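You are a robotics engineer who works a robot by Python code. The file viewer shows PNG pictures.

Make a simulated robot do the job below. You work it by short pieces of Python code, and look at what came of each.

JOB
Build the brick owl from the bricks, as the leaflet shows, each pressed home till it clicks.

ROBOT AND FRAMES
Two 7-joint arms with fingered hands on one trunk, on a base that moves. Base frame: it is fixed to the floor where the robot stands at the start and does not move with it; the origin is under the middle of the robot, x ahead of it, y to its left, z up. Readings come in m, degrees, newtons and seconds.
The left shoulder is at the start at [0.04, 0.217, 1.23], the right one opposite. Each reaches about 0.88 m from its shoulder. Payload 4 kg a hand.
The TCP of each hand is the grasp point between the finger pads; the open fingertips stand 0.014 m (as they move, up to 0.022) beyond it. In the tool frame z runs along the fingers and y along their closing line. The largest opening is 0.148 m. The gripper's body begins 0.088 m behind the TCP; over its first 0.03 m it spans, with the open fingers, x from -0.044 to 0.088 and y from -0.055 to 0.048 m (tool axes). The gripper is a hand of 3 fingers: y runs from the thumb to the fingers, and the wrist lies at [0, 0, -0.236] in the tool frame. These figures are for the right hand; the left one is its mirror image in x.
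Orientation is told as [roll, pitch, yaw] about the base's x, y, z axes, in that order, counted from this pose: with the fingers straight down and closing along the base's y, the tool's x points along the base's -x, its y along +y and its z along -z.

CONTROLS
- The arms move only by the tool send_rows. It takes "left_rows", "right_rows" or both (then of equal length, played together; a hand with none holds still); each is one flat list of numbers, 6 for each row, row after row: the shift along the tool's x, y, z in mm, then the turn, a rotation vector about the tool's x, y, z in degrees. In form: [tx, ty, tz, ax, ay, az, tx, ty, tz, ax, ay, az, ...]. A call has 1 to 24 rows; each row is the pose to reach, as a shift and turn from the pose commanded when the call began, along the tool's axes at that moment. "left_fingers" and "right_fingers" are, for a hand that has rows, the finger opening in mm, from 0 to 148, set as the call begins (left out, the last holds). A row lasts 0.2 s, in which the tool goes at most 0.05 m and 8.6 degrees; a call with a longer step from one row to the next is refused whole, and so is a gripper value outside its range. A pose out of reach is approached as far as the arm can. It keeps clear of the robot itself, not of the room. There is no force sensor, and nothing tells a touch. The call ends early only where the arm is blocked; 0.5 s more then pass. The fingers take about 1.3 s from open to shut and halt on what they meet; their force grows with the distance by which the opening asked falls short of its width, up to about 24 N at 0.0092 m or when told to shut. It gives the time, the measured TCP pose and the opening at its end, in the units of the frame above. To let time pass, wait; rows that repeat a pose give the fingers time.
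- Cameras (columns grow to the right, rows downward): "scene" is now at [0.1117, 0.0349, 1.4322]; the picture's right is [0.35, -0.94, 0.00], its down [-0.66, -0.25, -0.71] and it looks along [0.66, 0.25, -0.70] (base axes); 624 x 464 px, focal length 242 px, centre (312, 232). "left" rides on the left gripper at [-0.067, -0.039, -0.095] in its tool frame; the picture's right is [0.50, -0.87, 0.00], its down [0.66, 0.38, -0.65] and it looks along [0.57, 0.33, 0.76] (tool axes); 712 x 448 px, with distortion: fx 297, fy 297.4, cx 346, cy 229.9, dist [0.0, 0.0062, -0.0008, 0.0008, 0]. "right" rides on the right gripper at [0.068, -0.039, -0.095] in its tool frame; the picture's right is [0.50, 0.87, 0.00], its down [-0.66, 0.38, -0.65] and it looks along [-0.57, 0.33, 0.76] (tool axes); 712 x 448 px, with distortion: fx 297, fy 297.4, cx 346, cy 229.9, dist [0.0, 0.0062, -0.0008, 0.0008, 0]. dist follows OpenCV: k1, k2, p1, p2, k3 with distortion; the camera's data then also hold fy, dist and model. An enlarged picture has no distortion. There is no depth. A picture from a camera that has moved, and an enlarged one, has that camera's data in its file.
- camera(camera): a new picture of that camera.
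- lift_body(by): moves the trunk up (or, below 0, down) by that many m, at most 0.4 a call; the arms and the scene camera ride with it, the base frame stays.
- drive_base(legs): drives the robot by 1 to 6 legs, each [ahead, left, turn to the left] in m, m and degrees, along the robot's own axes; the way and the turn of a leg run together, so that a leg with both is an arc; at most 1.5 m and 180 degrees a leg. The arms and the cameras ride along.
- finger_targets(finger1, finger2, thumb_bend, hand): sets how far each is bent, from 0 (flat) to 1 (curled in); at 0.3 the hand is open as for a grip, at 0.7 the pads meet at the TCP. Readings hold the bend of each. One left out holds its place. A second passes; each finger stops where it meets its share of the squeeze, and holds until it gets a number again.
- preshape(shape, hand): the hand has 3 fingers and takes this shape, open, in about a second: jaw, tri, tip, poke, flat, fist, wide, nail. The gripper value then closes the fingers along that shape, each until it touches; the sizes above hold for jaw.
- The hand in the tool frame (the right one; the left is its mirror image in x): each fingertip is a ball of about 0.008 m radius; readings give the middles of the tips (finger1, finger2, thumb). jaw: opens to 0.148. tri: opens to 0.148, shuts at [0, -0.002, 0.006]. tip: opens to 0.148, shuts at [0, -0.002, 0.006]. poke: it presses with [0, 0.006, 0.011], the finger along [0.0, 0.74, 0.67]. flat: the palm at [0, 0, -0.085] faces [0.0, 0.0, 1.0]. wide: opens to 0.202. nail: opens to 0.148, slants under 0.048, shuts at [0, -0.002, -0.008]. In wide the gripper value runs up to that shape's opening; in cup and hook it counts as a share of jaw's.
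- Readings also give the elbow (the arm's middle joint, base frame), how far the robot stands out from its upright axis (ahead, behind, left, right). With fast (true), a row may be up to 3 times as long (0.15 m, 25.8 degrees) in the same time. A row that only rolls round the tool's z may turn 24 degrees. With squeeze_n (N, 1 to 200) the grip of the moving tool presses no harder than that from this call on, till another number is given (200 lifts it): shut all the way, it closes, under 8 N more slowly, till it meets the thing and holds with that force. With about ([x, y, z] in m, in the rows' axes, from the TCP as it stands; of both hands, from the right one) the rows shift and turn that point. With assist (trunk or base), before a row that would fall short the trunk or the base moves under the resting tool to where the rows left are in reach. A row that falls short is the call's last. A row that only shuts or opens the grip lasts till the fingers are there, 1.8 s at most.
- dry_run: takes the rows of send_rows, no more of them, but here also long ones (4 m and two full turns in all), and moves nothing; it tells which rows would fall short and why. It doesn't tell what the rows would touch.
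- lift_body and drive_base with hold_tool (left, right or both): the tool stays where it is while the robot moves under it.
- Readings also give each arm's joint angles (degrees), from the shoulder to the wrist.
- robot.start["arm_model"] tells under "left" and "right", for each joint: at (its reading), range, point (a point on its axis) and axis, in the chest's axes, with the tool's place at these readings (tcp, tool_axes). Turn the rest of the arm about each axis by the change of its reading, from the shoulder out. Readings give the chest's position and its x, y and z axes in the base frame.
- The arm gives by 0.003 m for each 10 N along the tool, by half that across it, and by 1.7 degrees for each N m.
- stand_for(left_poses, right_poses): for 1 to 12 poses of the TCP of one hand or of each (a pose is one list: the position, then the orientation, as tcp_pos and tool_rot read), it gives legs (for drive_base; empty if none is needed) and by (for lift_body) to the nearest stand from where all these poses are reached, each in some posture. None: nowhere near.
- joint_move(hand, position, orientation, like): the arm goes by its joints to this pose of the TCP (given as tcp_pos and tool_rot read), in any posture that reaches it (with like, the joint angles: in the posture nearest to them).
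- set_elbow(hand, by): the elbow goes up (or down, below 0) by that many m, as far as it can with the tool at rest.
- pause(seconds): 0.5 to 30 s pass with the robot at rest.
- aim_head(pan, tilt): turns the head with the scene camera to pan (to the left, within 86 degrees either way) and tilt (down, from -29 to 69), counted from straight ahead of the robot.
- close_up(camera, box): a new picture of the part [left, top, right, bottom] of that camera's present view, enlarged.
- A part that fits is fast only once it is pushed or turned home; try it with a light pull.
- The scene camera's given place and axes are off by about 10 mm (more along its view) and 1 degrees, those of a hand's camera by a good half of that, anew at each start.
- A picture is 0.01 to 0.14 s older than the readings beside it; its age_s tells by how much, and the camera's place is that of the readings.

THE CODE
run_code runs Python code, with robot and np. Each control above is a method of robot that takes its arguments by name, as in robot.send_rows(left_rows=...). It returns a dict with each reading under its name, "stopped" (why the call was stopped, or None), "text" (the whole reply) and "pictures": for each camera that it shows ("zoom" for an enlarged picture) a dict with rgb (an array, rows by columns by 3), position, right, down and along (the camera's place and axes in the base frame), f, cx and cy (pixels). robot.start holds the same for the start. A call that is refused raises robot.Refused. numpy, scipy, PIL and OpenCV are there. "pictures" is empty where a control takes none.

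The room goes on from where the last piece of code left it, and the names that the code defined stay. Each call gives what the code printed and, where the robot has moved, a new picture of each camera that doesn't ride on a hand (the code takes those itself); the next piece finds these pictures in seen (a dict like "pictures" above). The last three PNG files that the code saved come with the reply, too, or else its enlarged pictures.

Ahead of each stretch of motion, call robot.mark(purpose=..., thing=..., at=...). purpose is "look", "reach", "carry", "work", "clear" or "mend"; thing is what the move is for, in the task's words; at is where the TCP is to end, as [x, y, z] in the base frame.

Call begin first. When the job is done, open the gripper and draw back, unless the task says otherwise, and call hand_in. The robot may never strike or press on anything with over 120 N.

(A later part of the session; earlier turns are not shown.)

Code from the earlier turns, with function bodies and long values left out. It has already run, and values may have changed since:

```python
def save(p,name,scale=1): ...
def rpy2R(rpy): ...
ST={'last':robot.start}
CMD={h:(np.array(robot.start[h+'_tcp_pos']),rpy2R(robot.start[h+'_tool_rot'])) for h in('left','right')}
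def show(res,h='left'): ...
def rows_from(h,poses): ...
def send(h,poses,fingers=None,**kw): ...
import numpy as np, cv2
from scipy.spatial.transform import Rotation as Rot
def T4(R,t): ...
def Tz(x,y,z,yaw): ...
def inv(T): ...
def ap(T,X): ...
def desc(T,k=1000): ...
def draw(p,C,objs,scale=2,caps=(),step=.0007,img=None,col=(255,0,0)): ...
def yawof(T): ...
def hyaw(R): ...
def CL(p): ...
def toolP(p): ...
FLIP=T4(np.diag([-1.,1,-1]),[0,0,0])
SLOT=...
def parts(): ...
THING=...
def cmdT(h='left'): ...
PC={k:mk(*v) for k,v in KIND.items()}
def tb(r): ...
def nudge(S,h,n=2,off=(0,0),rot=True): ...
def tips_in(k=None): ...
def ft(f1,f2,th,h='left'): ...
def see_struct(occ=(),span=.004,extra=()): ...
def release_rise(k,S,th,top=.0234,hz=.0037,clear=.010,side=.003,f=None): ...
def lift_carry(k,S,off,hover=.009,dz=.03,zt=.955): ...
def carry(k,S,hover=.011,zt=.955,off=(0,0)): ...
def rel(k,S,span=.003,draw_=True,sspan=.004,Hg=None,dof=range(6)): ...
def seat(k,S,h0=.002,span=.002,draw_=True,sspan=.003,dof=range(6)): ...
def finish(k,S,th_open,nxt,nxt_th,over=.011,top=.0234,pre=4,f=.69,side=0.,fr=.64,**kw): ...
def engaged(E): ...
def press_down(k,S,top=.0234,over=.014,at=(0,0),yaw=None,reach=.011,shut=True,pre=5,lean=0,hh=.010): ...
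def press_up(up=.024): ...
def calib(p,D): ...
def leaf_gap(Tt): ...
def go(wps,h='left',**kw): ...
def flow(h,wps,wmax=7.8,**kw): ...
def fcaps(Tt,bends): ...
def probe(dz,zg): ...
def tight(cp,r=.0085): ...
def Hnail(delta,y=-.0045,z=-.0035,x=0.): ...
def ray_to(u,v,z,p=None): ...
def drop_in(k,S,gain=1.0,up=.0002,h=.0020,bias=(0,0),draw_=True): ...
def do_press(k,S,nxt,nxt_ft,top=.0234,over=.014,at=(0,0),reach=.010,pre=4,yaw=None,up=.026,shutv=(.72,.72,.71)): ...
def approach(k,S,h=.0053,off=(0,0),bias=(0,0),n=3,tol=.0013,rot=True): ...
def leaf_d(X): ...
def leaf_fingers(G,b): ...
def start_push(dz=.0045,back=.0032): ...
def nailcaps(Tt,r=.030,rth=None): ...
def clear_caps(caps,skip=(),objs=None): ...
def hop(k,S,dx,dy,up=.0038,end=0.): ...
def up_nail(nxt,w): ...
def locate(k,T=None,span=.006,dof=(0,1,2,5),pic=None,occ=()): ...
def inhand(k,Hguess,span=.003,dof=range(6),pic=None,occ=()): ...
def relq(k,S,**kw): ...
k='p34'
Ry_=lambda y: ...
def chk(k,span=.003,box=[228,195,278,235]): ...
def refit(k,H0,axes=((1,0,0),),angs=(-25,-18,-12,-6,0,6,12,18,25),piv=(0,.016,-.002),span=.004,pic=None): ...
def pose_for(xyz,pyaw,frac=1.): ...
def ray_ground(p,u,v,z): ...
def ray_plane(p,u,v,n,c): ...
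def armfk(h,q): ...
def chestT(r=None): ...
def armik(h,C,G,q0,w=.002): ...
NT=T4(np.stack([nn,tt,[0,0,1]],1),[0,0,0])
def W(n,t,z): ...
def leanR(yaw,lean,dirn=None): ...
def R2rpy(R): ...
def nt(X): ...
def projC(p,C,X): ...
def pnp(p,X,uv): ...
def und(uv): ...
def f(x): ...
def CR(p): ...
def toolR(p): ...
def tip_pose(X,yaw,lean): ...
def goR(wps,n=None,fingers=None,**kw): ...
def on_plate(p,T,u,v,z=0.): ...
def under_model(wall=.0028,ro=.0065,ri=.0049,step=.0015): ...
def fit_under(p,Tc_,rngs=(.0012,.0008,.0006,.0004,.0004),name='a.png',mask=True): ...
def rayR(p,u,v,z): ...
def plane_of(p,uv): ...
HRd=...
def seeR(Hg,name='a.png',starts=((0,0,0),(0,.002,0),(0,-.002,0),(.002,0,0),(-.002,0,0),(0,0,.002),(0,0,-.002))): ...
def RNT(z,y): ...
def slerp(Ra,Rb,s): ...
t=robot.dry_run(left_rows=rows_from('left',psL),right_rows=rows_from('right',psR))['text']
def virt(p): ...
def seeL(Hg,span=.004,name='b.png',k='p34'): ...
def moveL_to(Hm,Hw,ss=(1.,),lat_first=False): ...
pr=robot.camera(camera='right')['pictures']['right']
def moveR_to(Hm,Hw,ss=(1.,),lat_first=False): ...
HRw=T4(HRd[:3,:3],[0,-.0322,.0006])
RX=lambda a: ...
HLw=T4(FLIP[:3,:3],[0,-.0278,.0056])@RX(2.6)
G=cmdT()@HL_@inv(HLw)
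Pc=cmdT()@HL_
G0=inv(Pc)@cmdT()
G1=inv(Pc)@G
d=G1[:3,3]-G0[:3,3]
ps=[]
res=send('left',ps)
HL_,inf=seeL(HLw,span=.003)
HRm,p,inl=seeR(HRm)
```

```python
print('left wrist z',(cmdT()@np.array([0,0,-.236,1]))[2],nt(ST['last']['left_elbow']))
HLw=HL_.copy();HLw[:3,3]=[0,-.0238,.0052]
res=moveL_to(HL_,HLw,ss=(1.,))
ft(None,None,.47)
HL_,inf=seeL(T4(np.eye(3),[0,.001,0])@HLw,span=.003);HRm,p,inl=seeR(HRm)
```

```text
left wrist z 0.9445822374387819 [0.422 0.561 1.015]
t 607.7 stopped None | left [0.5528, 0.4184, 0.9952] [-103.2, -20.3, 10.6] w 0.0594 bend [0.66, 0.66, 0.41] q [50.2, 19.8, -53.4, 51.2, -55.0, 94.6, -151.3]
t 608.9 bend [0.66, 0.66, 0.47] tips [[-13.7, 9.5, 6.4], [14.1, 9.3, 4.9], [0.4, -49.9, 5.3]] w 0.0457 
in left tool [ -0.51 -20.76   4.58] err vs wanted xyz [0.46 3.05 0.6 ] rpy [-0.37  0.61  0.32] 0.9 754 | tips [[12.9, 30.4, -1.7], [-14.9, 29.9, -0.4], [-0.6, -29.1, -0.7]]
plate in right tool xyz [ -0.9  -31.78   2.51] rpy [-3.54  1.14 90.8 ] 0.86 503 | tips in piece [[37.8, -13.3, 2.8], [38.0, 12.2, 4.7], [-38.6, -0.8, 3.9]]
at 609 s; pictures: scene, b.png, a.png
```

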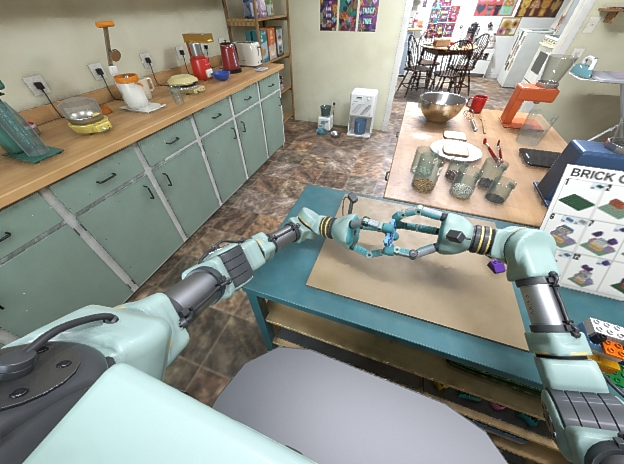

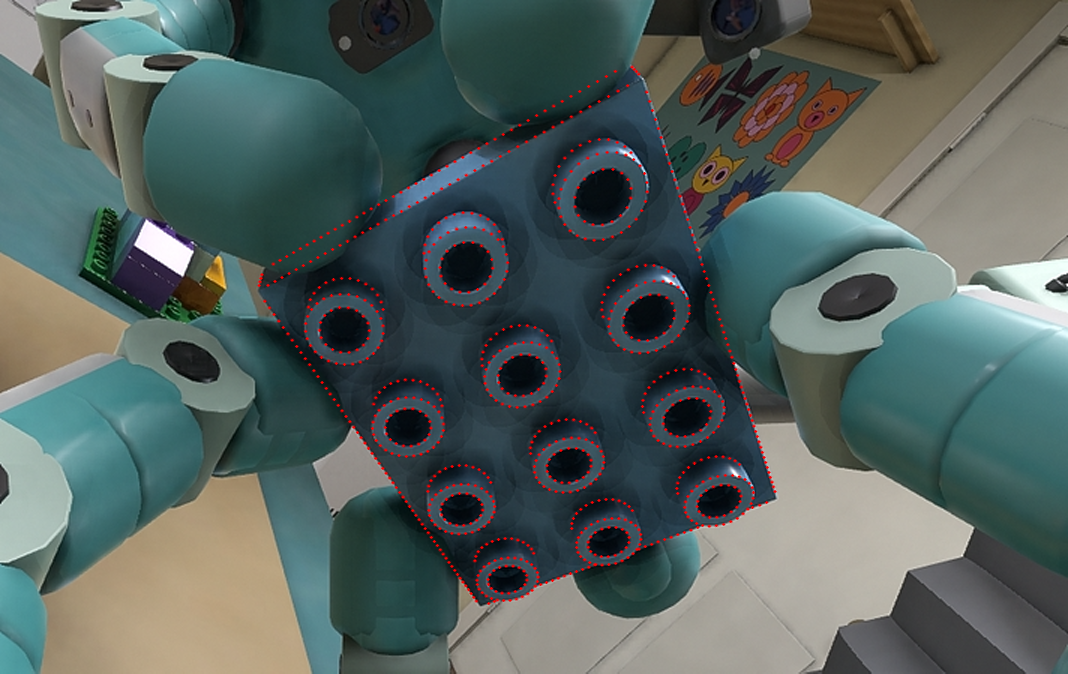

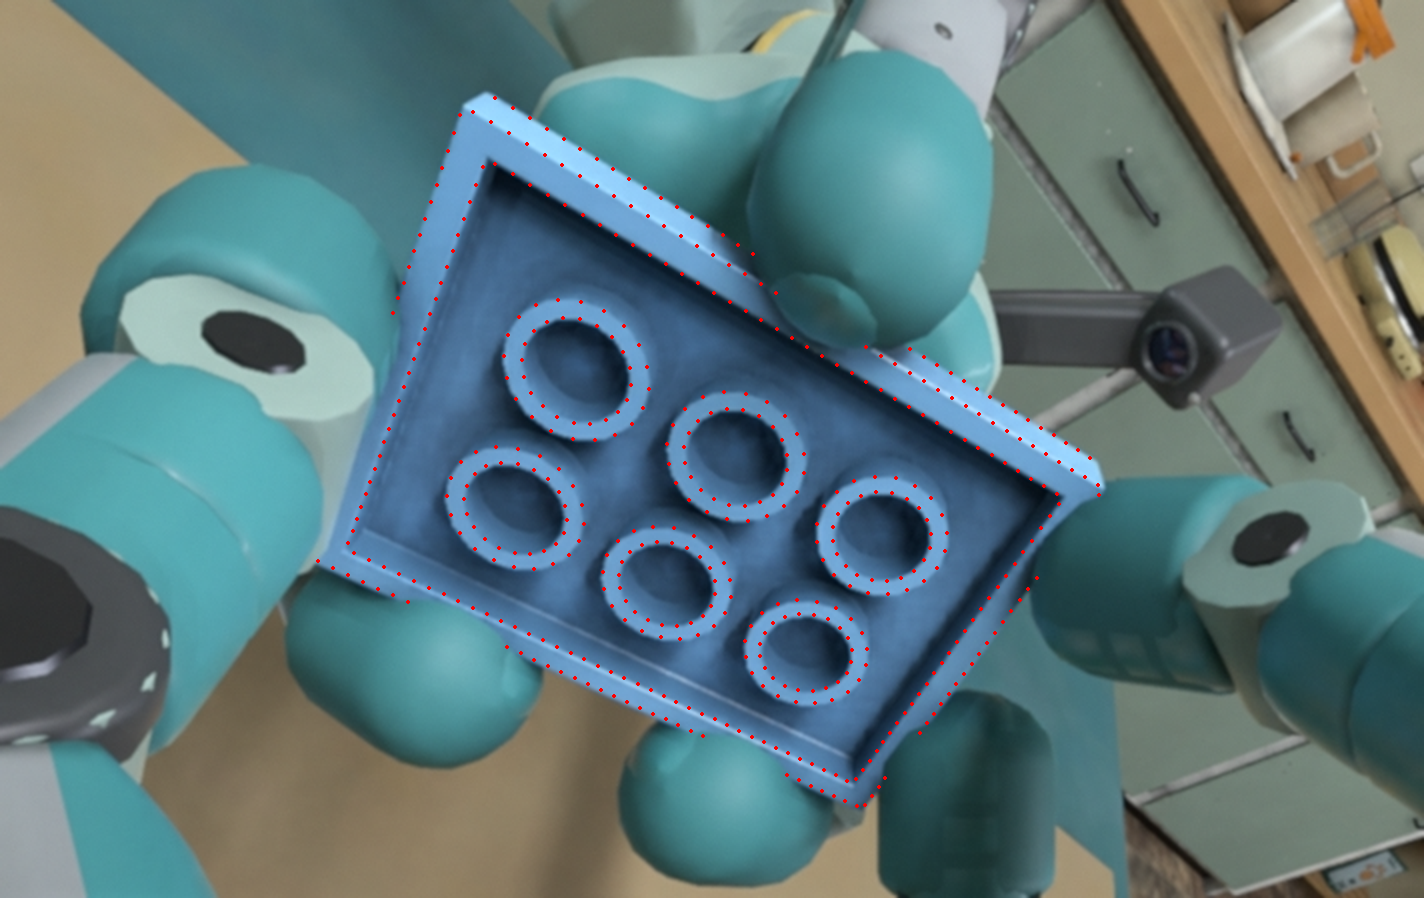

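```python
p0,Rc=CMD['right']
robot.mark(purpose='clear',thing=THING[k],at=[float(x) for x in p0+Rc@np.array([0,.006,-.05])])
ft(None,None,.31,h='right')
HL_,inf=seeL(HL_,span=.003)
tp=ap(inv(HL_),np.array(ST['last']['left_fingertips']))
if tp[:,2].max()<.003 and tp[:,2].min()>-.005:
    ps=[(p0+Rc@np.array([0,y_,z_]),Rc) for y_,z_ in((.004,0),(.006,-.002),(.006,-.012),(.006,-.03),(.006,-.045),(.006,-.05))]
    res=send('right',ps);show(res,'right')
    HL_,inf=seeL(HL_,span=.003)
```

```text
t 609.9 bend [0.66, 0.66, 0.32] tips [[12.5, 7.7, 5.8], [-12.8, 7.4, 6.0], [0.0, -85.1, 5.1]] w 0.0795 
in left tool [ -0.53 -20.8    4.3 ] err vs wanted xyz [0.48 3.01 0.88] rpy [-1.09  0.9   0.39] 0.93 752 | tips [[12.9, 30.4, -1.6], [-15.6, 29.9, -1.1], [0.3, -28.9, -1.3]]
t 612.0 stopped None | right [0.5866, 0.3675, 1.0416] [69.0, 66.8, -10.8] w 0.0791 bend [0.66, 0.66, 0.32] q [41.1, 23.6, -22.0, 83.5, 130.7, -84.0, 31.6]
in left tool [ -0.61 -20.82   4.2 ] err vs wanted xyz [0.57 2.99 0.98] rpy [-1.09  0.79  0.37] 0.95 752 | tips [[12.8, 30.5, -1.7], [-15.7, 29.9, -1.1], [0.3, -28.9, -1.4]]
at 612 s; pictures: scene, b.png
```

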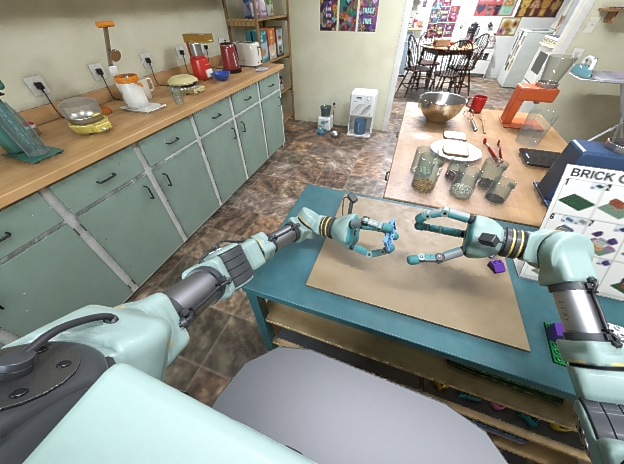

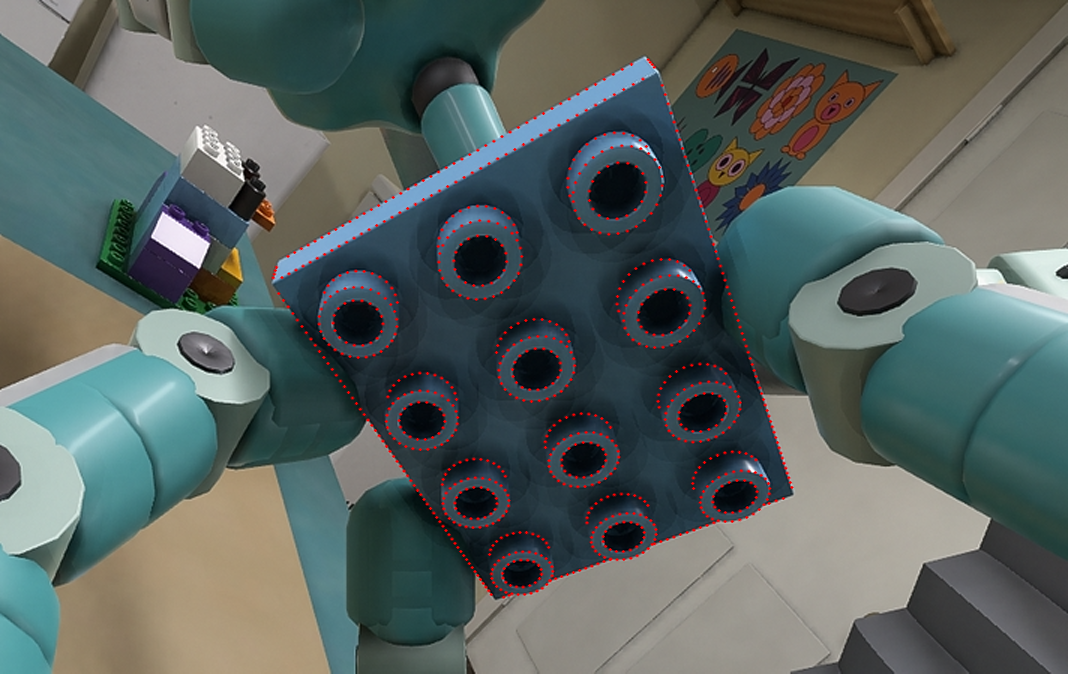

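```python
ST['H']=HL_.copy();ST['Hho']=HL_.copy()
x,y,h0=ST['last']['robot x, y, heading'];Bnow=Tz(x,y,0,h0);Bfin=Tz(.17,.036,0,-22);M=Bnow@inv(Bfin)
S=SLOT['top']
if abs(hyaw((ST['TP']@S@inv(ST['H']))[:3,:3])+78)>40: S=S@Tz(0,0,0,180)
Gs=ST['TP']@S@inv(ST['H']);print('place',desc(Gs),hyaw(Gs[:3,:3]))
Gl=M@T4(Gs[:3,:3],[.635,.07,1.02]);pl0,R0l=CMD['left'];pr0,R0r=CMD['right']
psL=flow('left',[(pl0+(Gl[:3,3]-pl0)*.35+[0,0,.02],slerp(R0l,Gl[:3,:3],.5)),(Gl[:3,3],Gl[:3,:3])],vmax=.03,wmax=6.5)
Rp=Bnow[:3,:3]@Ry_(70);pp=ap(Bnow,np.array([.30,-.36,1.09]))
psR=flow('right',[(W(.60,.13,1.10),slerp(R0r,Rp,.3)),(pp,Rp)],vmax=.035,wmax=6.5);print(len(psL),len(psR))
n_=max(len(psR),len(psL));psR+=[psR[-1]]*(n_-len(psR));psL+=[psL[-1]]*(n_-len(psL))
Cc=chestT()
for h,ps in(('left',psL),('right',psR)):
    q=np.array(ST['last'][h+'_joint angles'])
    for i,(p_,R_) in enumerate(ps):
        q,e=armik(h,Cc,T4(R_,p_),q)
        if i%4==0 or i==len(ps)-1: T,P=armfk(h,q);print(h,i,np.round(q),round(e,2),'elb',nt(ap(Cc,P[3])),'wr',nt(ap(Cc,P[5])),'tcp',nt(p_))
t=robot.dry_run(left_rows=rows_from('left',psL),right_rows=rows_from('right',psR))['text'];print(t)
```

```text
place xyz [641.2  -26.21 950.57] rpy [179.24   0.5  102.52] -77.46923447079553
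18 26
left 0 [  52.   21.  -54.   52.  -56.   95. -151.] 0.0 elb [0.424 0.57  1.019] wr [0.684 0.486 0.959] tcp [0.643 0.257 0.998]
left 4 [  60.   32.  -62.   70.  -68.   87. -135.] 0.0 elb [0.427 0.636 1.076] wr [0.677 0.511 1.071] tcp [0.621 0.29  1.011]
left 8 [  73.   40.  -71.   86.  -84.   89. -122.] 0.0 elb [0.43  0.673 1.146] wr [0.649 0.502 1.173] tcp [0.596 0.328 1.023]
left 12 [  85.   45.  -81.  104. -102.   96. -113.] 0.0 elb [0.417 0.702 1.206] wr [0.588 0.483 1.236] tcp [0.557 0.388 1.022]
left 16 [  96.   48.  -92.  120. -119.  107. -107.] 0.0 elb [0.408 0.711 1.252] wr [0.517 0.454 1.256] tcp [0.518 0.447 1.02 ]
left 20 [  97.   48.  -93.  121. -120.  108. -106.] 0.0 elb [0.408 0.711 1.256] wr [0.511 0.452 1.256] tcp [0.515 0.452 1.02 ]
left 24 [  97.   48.  -93.  121. -120.  108. -106.] 0.0 elb [0.408 0.711 1.256] wr [0.511 0.452 1.256] tcp [0.515 0.452 1.02 ]
left 25 [  97.   48.  -93.  121. -120.  108. -106.] 0.0 elb [0.408 0.711 1.256] wr [0.511 0.452 1.256] tcp [0.515 0.452 1.02 ]
right 0 [ 43.  23. -23.  81. 132. -87.  30.] 0.0 elb [ 0.383 -0.104  0.991] wr [ 0.64  -0.041  1.08 ] tcp [0.662 0.191 1.044]
right 4 [  53.   28.  -27.   76.  150. -109.   23.] 0.0 elb [ 0.41  -0.127  1.042] wr [ 0.664 -0.066  1.142] tcp [0.627 0.157 1.075]
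right 8 [  61.   33.  -34.   78.  163. -127.   18.] 0.67 elb [ 0.42  -0.154  1.09 ] wr [ 0.661 -0.077  1.208] tcp [0.587 0.114 1.099]
right 12 [  74.   48.  -59.   93.  163. -117.   -8.] 2.82 elb [ 0.387 -0.226  1.167] wr [ 0.61  -0.083  1.255] tcp [0.538 0.059 1.097]
right 16 [ 104.   57.  -96.  104.  163. -109.  -38.] 1.9 elb [ 0.347 -0.262  1.271] wr [ 0.562 -0.084  1.291] tcp [0.489 0.002 1.095]
right 20 [ 124.   64. -115.  117.  158. -111.  -56.] 0.0 elb [ 0.292 -0.285  1.315] wr [ 0.496 -0.094  1.318] tcp [ 0.439 -0.055  1.092]
right 24 [ 131.   78. -112.  134.  150. -120.  -62.] 0.0 elb [ 0.218 -0.32   1.282] wr [ 0.398 -0.11   1.326] tcp [ 0.393 -0.108  1.09 ]
right 25 [ 131.   79. -112.  135.  150. -121.  -62.] 0.0 elb [ 0.211 -0.322  1.278] wr [ 0.39  -0.112  1.326] tcp [ 0.39  -0.112  1.09 ]
Traceback (most recent call last):
  File "code268", line 17, in <module>
    t=robot.dry_run(left_rows=rows_from('left',psL),right_rows=rows_from('right',psR))['text'];print(t)
      ~~~~~~~~~~~~~^^^^^^^^^^^^^^^^^^^^^^^^^^^^^^^^^^^^^^^^^^^^^^^^^^^^^^^^^^^^^^^^^^^
Refused: rows must be a list of 6 to 144 entries
at 612 s; pictures: none, as the robot has not moved
```

```python
zt_=NT[:3,:3]@np.array([.7,.62,-.3]);zt_/=np.linalg.norm(zt_);Rp=Rot.align_vectors([zt_],[R0r[:,2]])[0].as_matrix()@R0r;pp=ap(Bnow,np.array([.42,-.32,1.09]))
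psL=flow('left',[(pl0+(Gl[:3,3]-pl0)*.35+[0,0,.02],slerp(R0l,Gl[:3,:3],.5)),(Gl[:3,3],Gl[:3,:3])],vmax=.03,wmax=6.5)
psR=flow('right',[(W(.60,.10,1.09),slerp(R0r,Rp,.3)),(pp,Rp)],vmax=.025,wmax=6.5);print(len(psL),len(psR))
n_=max(len(psR),len(psL));psR+=[psR[-1]]*(n_-len(psR));psL+=[psL[-1]]*(n_-len(psL))
q=np.array(ST['last']['right_joint angles'])
for i,(p_,R_) in enumerate(psR):
    q,e=armik('right',Cc,T4(R_,p_),q)
    if i%4==0 or i==n_-1: T,P=armfk('right',q);print(i,np.round(q),round(e,2),'elb',nt(ap(Cc,P[3])),'wr',nt(ap(Cc,P[5])),'tcp',nt(p_))
t=robot.dry_run(left_rows=rows_from('left',psL),right_rows=rows_from('right',psR))['text'];print(t[:300]);assert 'fall short' not in t
robot.mark(purpose='carry',thing=THING[k],at=[float(x) for x in Gs[:3,3]])
res=robot.send_rows(left_rows=rows_from('left',psL),right_rows=rows_from('right',psR));ST['last']=res;CMD['left']=psL[-1];CMD['right']=psR[-1]
show(res,'right');show(res,'left');print(nt(res['right_elbow']),nt(res['left_elbow']),res['stands out'])
HL_,inf=seeL(HL_,span=.002)
```

```text
18 15
0 [ 41.  24. -22.  85. 130. -83.  32.] 0.0 elb [ 0.373 -0.111  0.984] wr [ 0.627 -0.044  1.08 ] tcp [0.66  0.187 1.044]
4 [ 33.  38. -15. 106. 125. -75.  44.] 0.0 elb [ 0.314 -0.186  0.99 ] wr [ 0.544 -0.104  1.127] tcp [0.612 0.117 1.081]
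8 [ 17.  50.   0. 120. 119. -68.  50.] 0.0 elb [ 0.227 -0.248  1.005] wr [ 0.451 -0.164  1.149] tcp [0.565 0.033 1.09 ]
12 [ -6.  53.  27. 129. 115. -68.  54.] 0.0 elb [ 0.134 -0.266  1.01 ] wr [ 0.363 -0.212  1.16 ] tcp [ 0.521 -0.053  1.09 ]
16 [-11.  52.  33. 130. 115. -69.  54.] 0.0 elb [ 0.113 -0.264  1.007] wr [ 0.342 -0.223  1.162] tcp [ 0.51  -0.074  1.09 ]
17 [-11.  52.  33. 130. 115. -69.  54.] 0.0 elb [ 0.113 -0.264  1.007] wr [ 0.342 -0.223  1.162] tcp [ 0.51  -0.074  1.09 ]
every row is in reach
left fingertips at the last pose, as now bent (base frame): [[0.39, 0.572, 1.014], [0.368, 0.591, 1.013], [0.341, 0.537, 1.014]]
right fingertips at the last pose, as now bent (base frame): [[0.515, 0.075, 1.104], [0.523, 0.062, 1.083], [0.444, 0.098, 1.047]]
t 616.2 stopped None | right [0.5098, 0.0642, 1.0903] [59.0, 54.2, -58.7] w 0.079 bend [0.66, 0.66, 0.32] q [-13.7, 52.8, 34.6, 130.2, 115.8, -66.8, 52.4]
t 616.2 stopped None | left [0.3727, 0.5754, 1.0218] [0.8, -0.5, -40.6] w 0.0456 bend [0.66, 0.66, 0.47] q [99.3, 47.4, -94.9, 122.1, -118.7, 106.8, -105.2]
[ 0.105 -0.269  1.014] [0.405 0.712 1.259] [0.474, 0.276, 0.53, 0.593]
in left tool [ -0.73 -20.89   4.21] err vs wanted xyz [0.69 2.92 0.97] rpy [-1.42  0.92  0.4 ] 0.98 751 | tips [[12.7, 30.5, -1.5], [-15.8, 30.0, -1.0], [0.1, -28.8, -1.5]]
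at 616 s; pictures: scene, b.png
```

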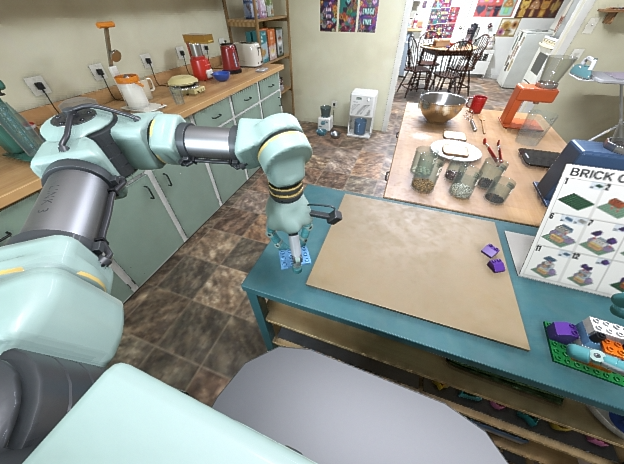

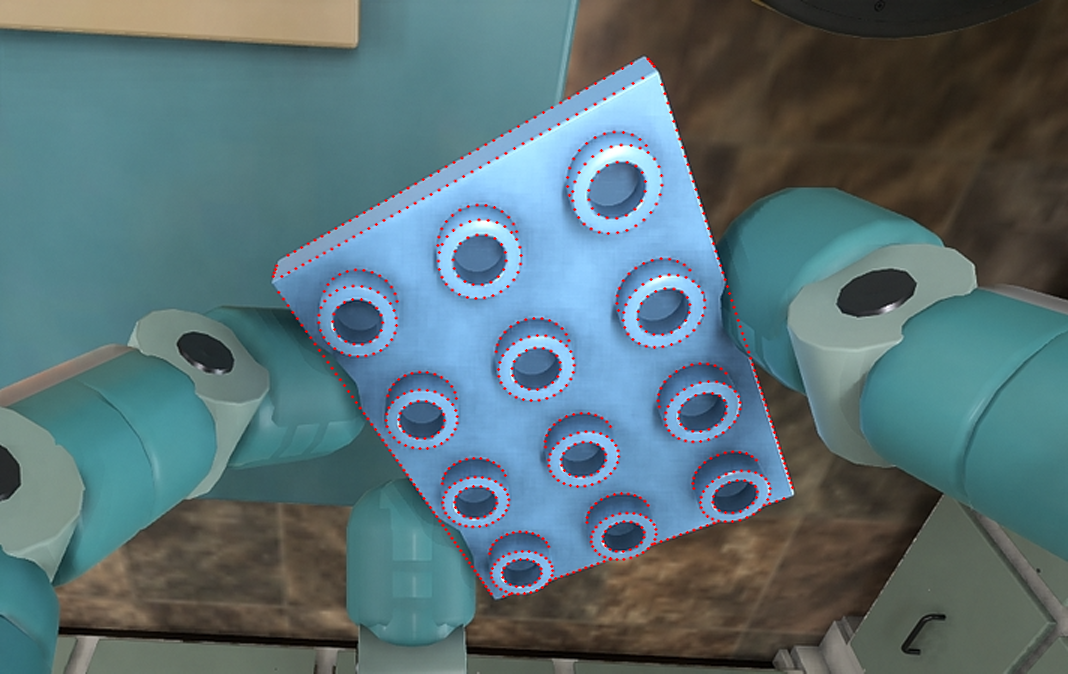

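```python
x,y,h0=ST['last']['robot x, y, heading'];dd=Rot.from_euler('z',22,degrees=True).apply([.17-x,.036-y,0]);print(dd)
res=robot.drive_base(legs=[[0,0,float(-22-h0)],[float(dd[0]),float(dd[1]),0]]);ST['last']=res;print(res['stopped'],res['robot x, y, heading']);show(res)
for h in('left','right'): CMD[h]=(np.array(res[h+'_tcp_pos']),rpy2R(res[h+'_tool_rot']))
HL_,inf=seeL(HL_,span=.002);ST['H']=HL_.copy()
T,inf2,zb=see_struct(occ=[(PC[k],toolP(ST['lpic'])@HL_)],span=.012);print(desc(T),inf2['inl'])
save(draw(zb,CL(zb),[(pc,T@Tp) for pc,Tp in parts()],step=.0015,scale=1.5),'a.png')
```

```text
[ 0.2234 -0.1592  0.    ]
None [0.1684, 0.0373, -22.6]
t 620.9 stopped None | left [0.6322, 0.0649, 1.0219] [0.9, -0.4, -78.5] w 0.0456 bend [0.66, 0.66, 0.47] q [99.3, 47.3, -94.9, 122.1, -118.7, 106.9, -105.1]
in left tool [ -0.76 -20.73   4.25] err vs wanted xyz [0.71 3.08 0.93] rpy [-1.4   0.87  0.39] 0.98 751 | tips [[12.7, 30.4, -1.5], [-15.8, 29.8, -1.0], [0.1, -28.9, -1.5]]
xyz [612.09 -35.14 869.33] rpy [ -0.43   0.04 -78.03] 0.78
at 621 s; pictures: scene, b.png, a.png
```

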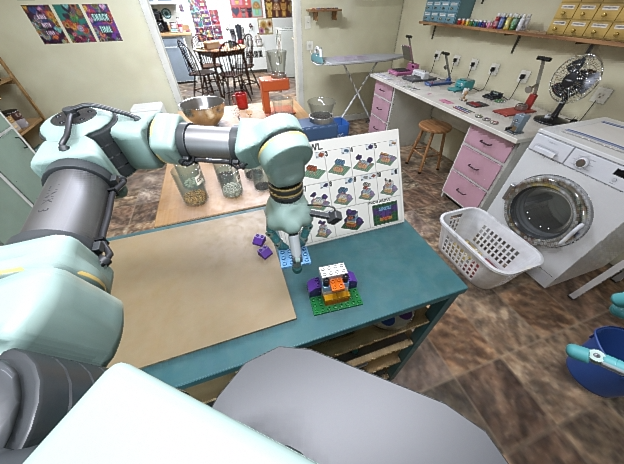

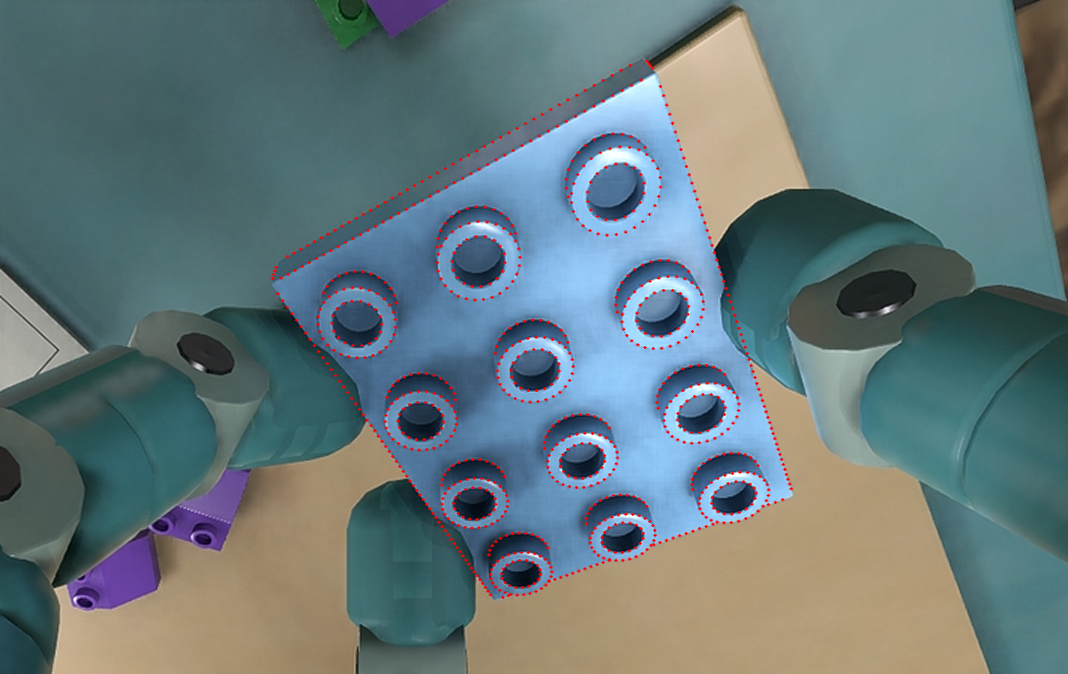

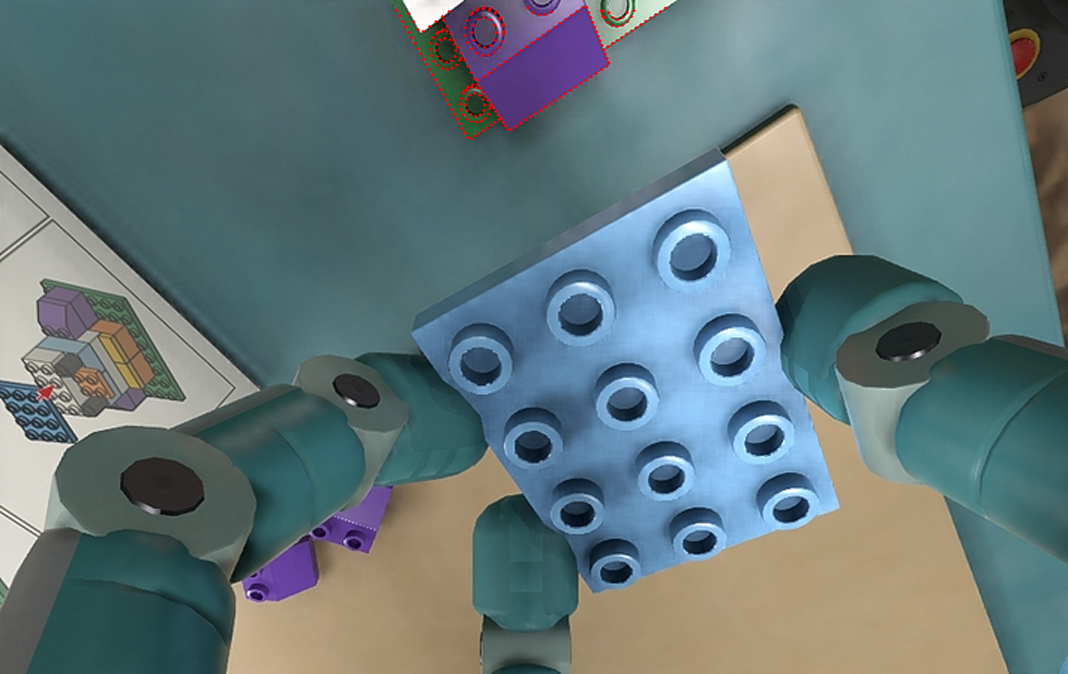

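```python
G=ST['TP']@S@Tz(0,0,.010,0)@inv(ST['H']);pg=G[:3,3];Rg=G[:3,:3]
robot.mark(purpose='carry',thing=THING[k],at=[float(x) for x in pg-[0,0,.01]])
res=go([(pg+[0,.008,.028],Rg),(pg,Rg)],vmax=.025,rad=.015);show(res)
E=relq(k,S,sspan=.004);tips_in()
```

```text
t 623.3 stopped None | left [0.6408, -0.0282, 0.9606] [1.1, -0.8, -77.6] w 0.0456 bend [0.65, 0.66, 0.47] q [91.3, 32.4, -96.4, 110.3, -123.7, 101.1, -98.1]
p34 in tool [ -0.78 -20.7    4.2 ] lean x,y [-0.52  1.05] yaw -0.53 0.97 0.041 752
  plate xyz [613.22 -33.56 869.3 ] rpy [ -0.13  -0.1  -78.21] 0.8 | piece vs slot xyz [ 2.97 -0.88  8.17] rpy [ 0.24 -0.18  0.06] | cmd-tool [-1.   1.4  1.9]
tips in piece [[12.7, 30.3, -1.5], [-15.8, 29.8, -1.0], [0.1, -29.0, -1.5]]
at 623 s; pictures: scene, a.png, b.png
```

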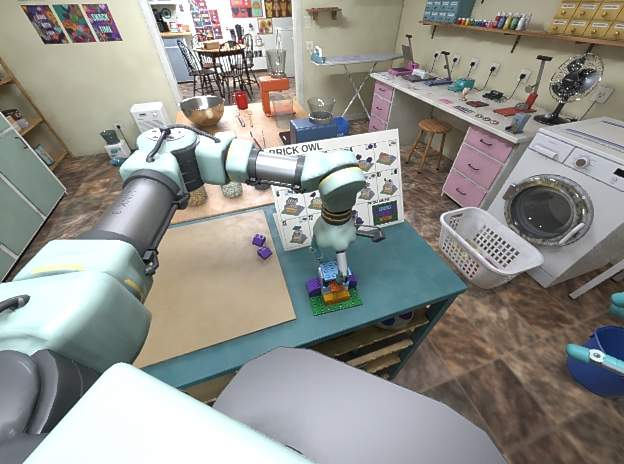

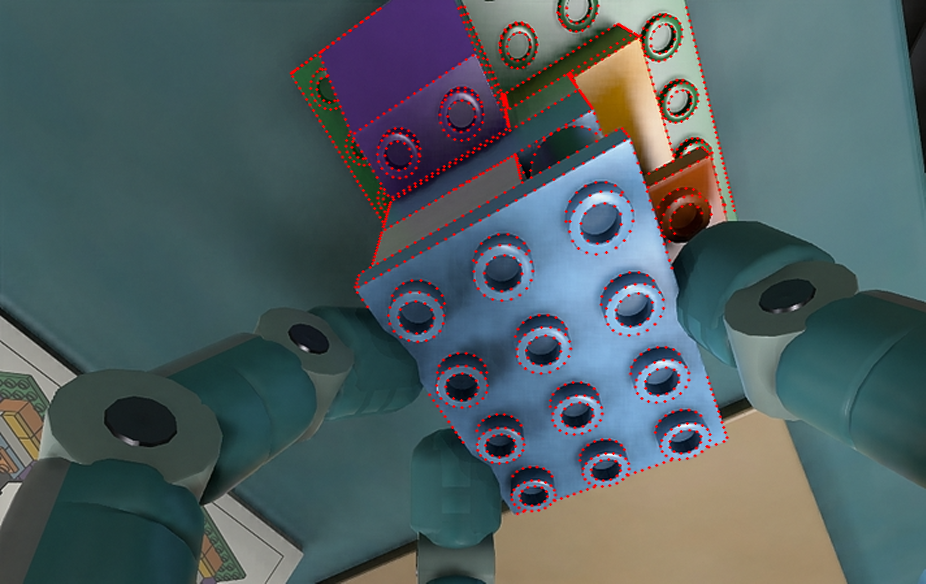

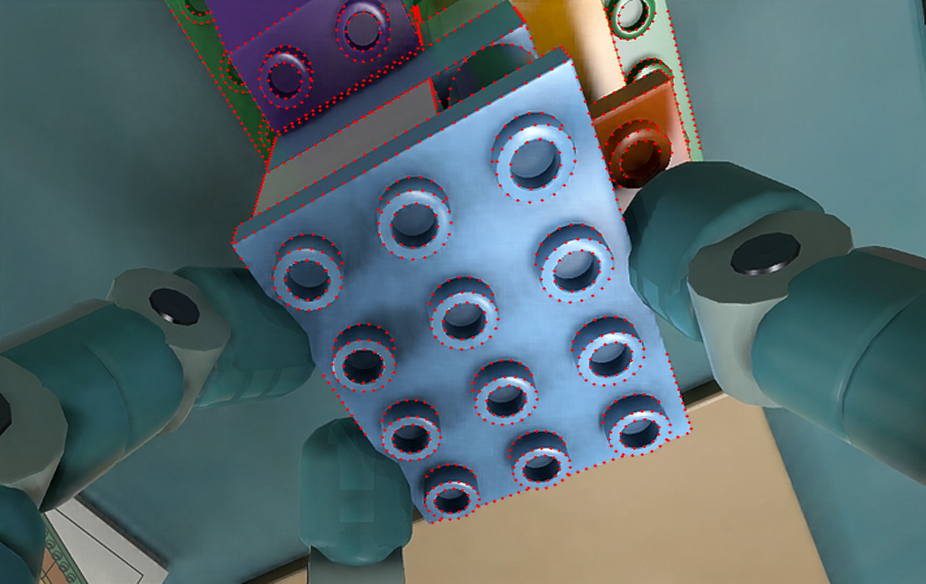

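```python
nudge(S,.0056,n=2);E=relq(k,S,span=.001,sspan=.003);tips_in()
```

```text
t 624.2 stopped None | left [0.6418, -0.0239, 0.9563] [0.6, -0.4, -77.6] w 0.0456 bend [0.65, 0.66, 0.47] q [91.0, 33.1, -96.6, 110.2, -123.4, 100.8, -98.7]
p34 in tool [ -0.8  -20.72   4.19] lean x,y [-0.52  1.07] yaw -0.52 0.97 0.041 752
  plate xyz [612.37 -34.2  870.29] rpy [ -0.27   0.02 -78.02] 0.76 | piece vs slot xyz [-1.1   1.04  5.58] rpy [-0.25 -0.08  0.  ] | cmd-tool [-1.2  0.7  1.1]
tips in piece [[12.6, 30.4, -1.5], [-15.9, 29.8, -1.0], [0.1, -29.0, -1.6]]
at 624 s; pictures: scene, a.png, b.png
```

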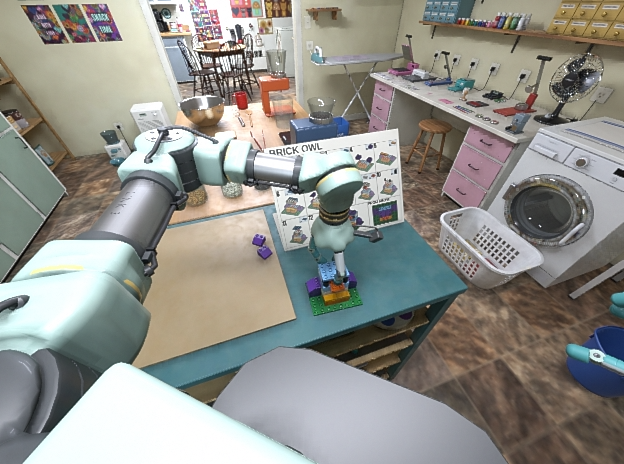

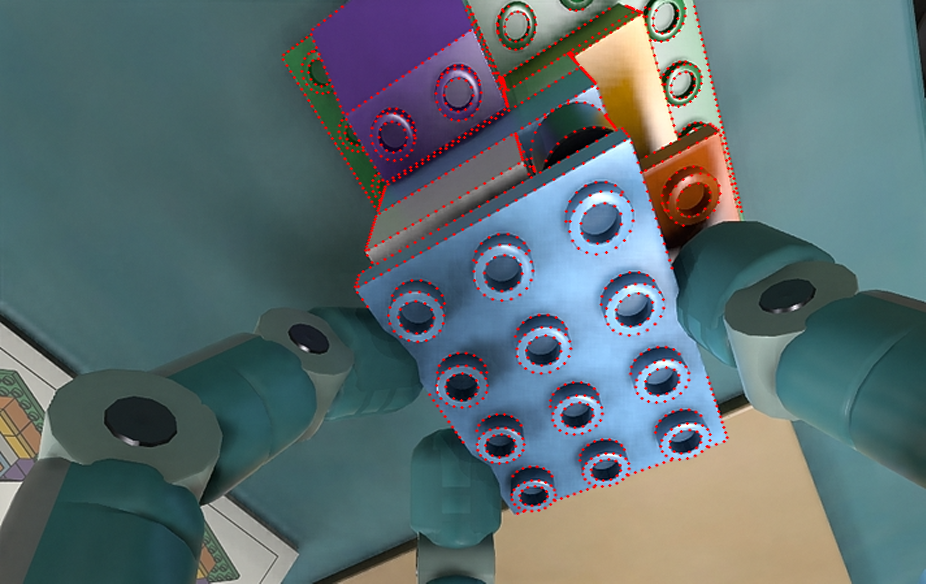

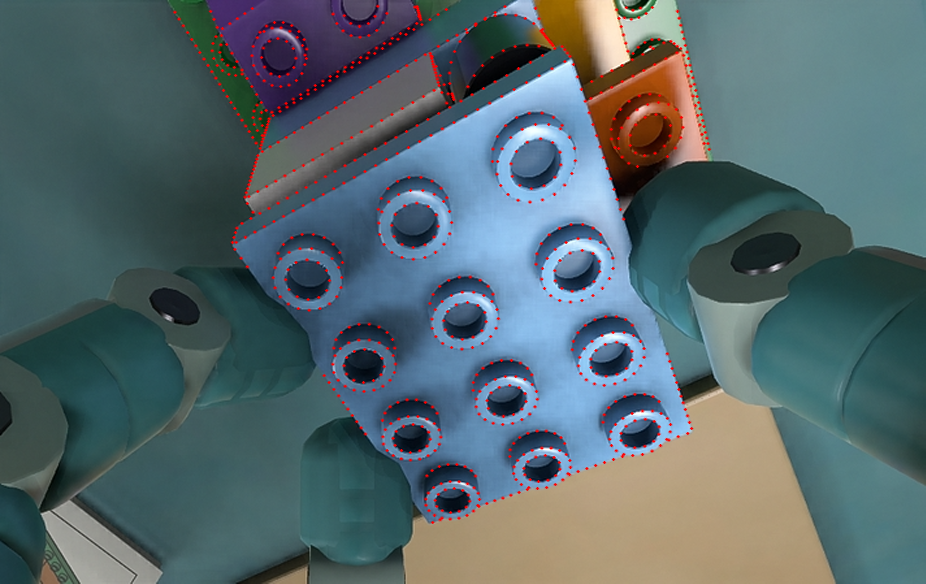

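```python
E=drop_in(k,S,bias=(0,-.0001),h=.0024);tips_in()
```

```text
t 625.2 stopped None | left [0.6415, -0.0255, 0.9544] [0.6, -0.5, -77.5] w 0.0452 bend [0.66, 0.66, 0.47] q [90.7, 32.8, -96.6, 110.0, -123.6, 100.5, -98.5]
p34 in tool [ -0.78 -20.66   3.66] lean x,y [-0.61  1.04] yaw -0.51 0.96 0.043 752
  plate xyz [611.68 -34.34 870.02] rpy [ -0.23  -0.08 -78.13] 0.78 | piece vs slot xyz [ 0.03 -0.08  3.63] rpy [-0.24 -0.02  0.1 ] | cmd-tool [-0.4  0.8  0.6]
engaged True
tips in piece [[12.7, 30.3, -2.1], [-15.8, 29.8, -1.6], [0.1, -29.0, -2.1]]
at 625 s; pictures: scene, a.png, b.png
```

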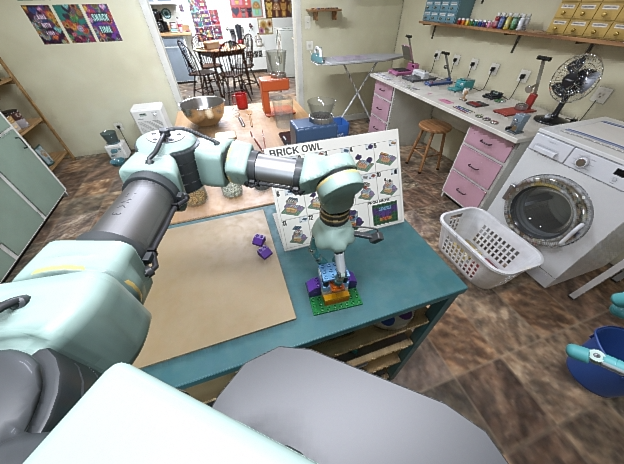

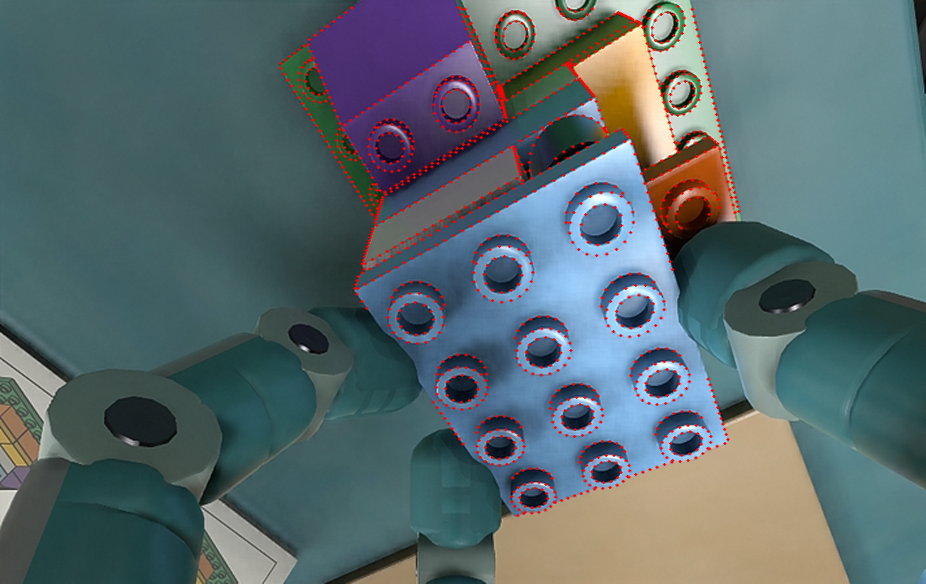

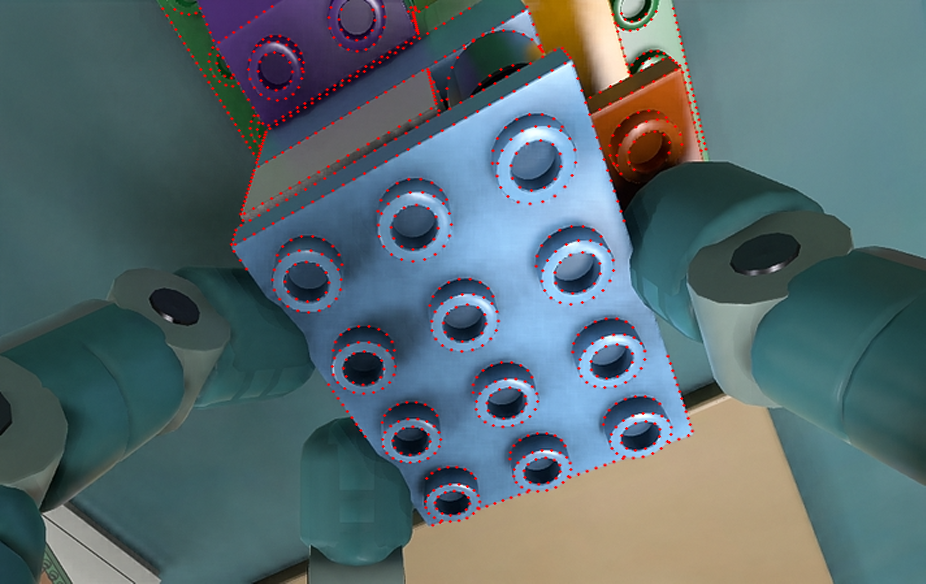

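```python
start_push(.002,.0018)
release_rise(k,S,.425,top=.0106,side=0.,f=.625,clear=.009)
E=seat(k,S,.0035)
```

```text
t 626.6 stopped None | left [0.6405, -0.0251, 0.952] [0.6, -0.4, -77.5] w 0.046 bend [0.66, 0.66, 0.46] q [90.5, 32.8, -96.8, 110.3, -123.8, 100.4, -98.1]
t 627.6 bend [0.62, 0.62, 0.43] tips [[-20.6, 11.7, 5.5], [20.2, 11.9, 6.3], [-0.1, -60.2, 6.0]] w 0.06 
t 629.0 stopped None | left [0.6409, -0.0256, 0.9793] [0.6, -0.5, -77.6] w 0.059 bend [0.62, 0.62, 0.44] q [93.6, 33.0, -95.8, 110.5, -121.4, 102.5, -99.4]
  plate xyz [612.36 -32.15 868.37] rpy [ -0.17   0.09 -77.99] 0.76 | p34 vs slot xyz [ 0.06 -0.07  3.54] rpy [-0.04 -0.01  0.02] 0.95 815 | tcp vs slot [-1.5 20.7 31.9] | cmd-tool [-1.2 -1.7  3.4]
at 629 s; pictures: scene, a.png, b.png
```

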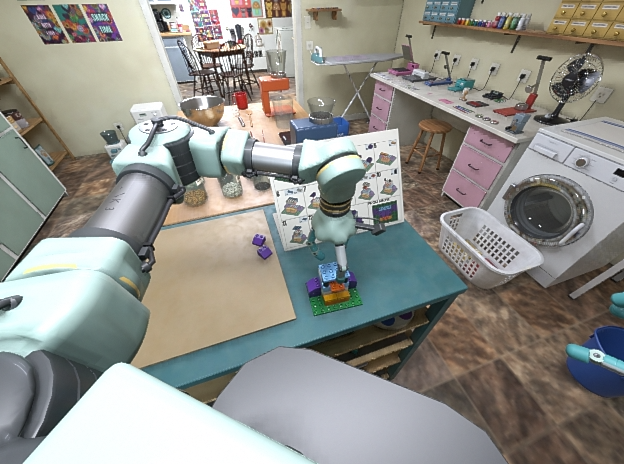

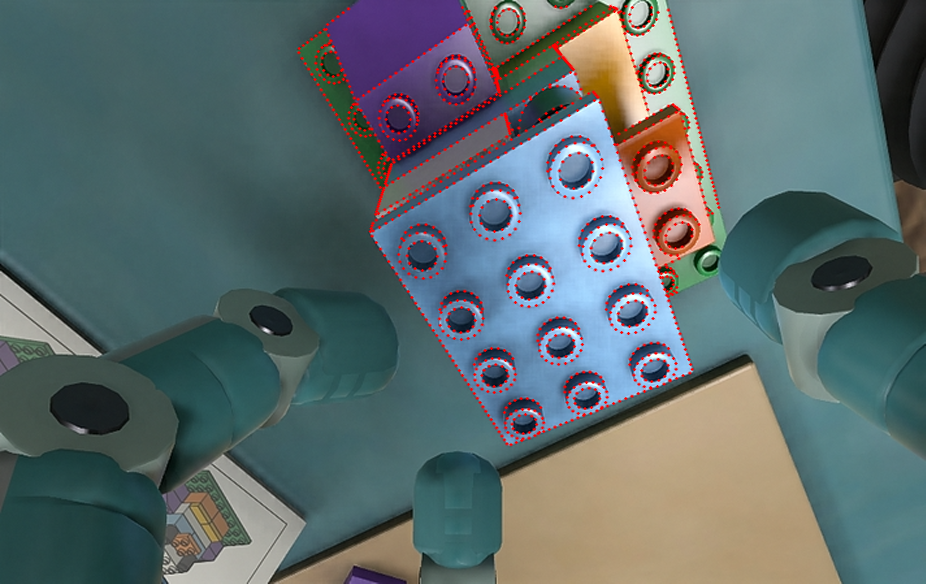

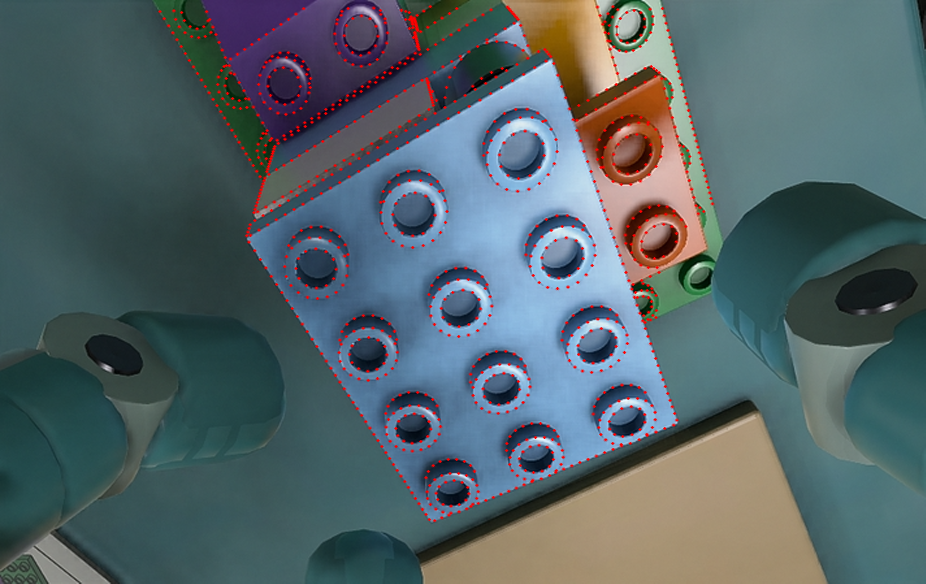

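```python
E=do_press(k,S,'slopeC',(.69,.69,.495),top=.0106,over=.018,at=(0,.001),yaw=yawof(ST['TP']))
```

```text
t 630.2 bend [0.71, 0.71, 0.69] tips [[-5.8, 3.9, 5.4], [7.2, 3.7, 4.6], [-0.2, -9.6, 5.4]] w 0.0 
t 633.0 stopped None | left [0.6233, -0.034, 0.9652] [0.2, -0.9, -77.8] w 0.0 bend [0.72, 0.72, 0.69] q [91.5, 31.6, -96.0, 111.8, -122.7, 101.1, -96.1]
[[-0.0051, 0.0021, 0.0029], [0.0054, 0.0027, 0.0029], [0.0001, -0.0082, 0.0058]]
t 634.6 stopped None | left [0.6207, -0.032, 0.9933] [0.0, -0.1, -77.9] w 0.0 bend [0.71, 0.7, 0.7] q [94.0, 31.6, -93.9, 112.3, -120.7, 105.0, -97.7]
t 635.6 bend [0.69, 0.69, 0.53] tips [[-9.0, 5.1, 5.5], [7.9, 5.2, 6.4], [-0.3, -41.3, 5.6]] w 0.0318 
  plate xyz [612.72 -33.11 869.78] rpy [ -0.18  -0.06 -78.03] 0.77 | p34 vs slot xyz [ 0.   -0.07 -0.13] rpy [0.02 0.12 0.06] 0.9 682 | tcp vs slot [ 1.7  1.1 46.2] | cmd-tool [-2.   0.6  1. ]
SEATED p34
at 636 s; pictures: scene, a.png, b.png
```

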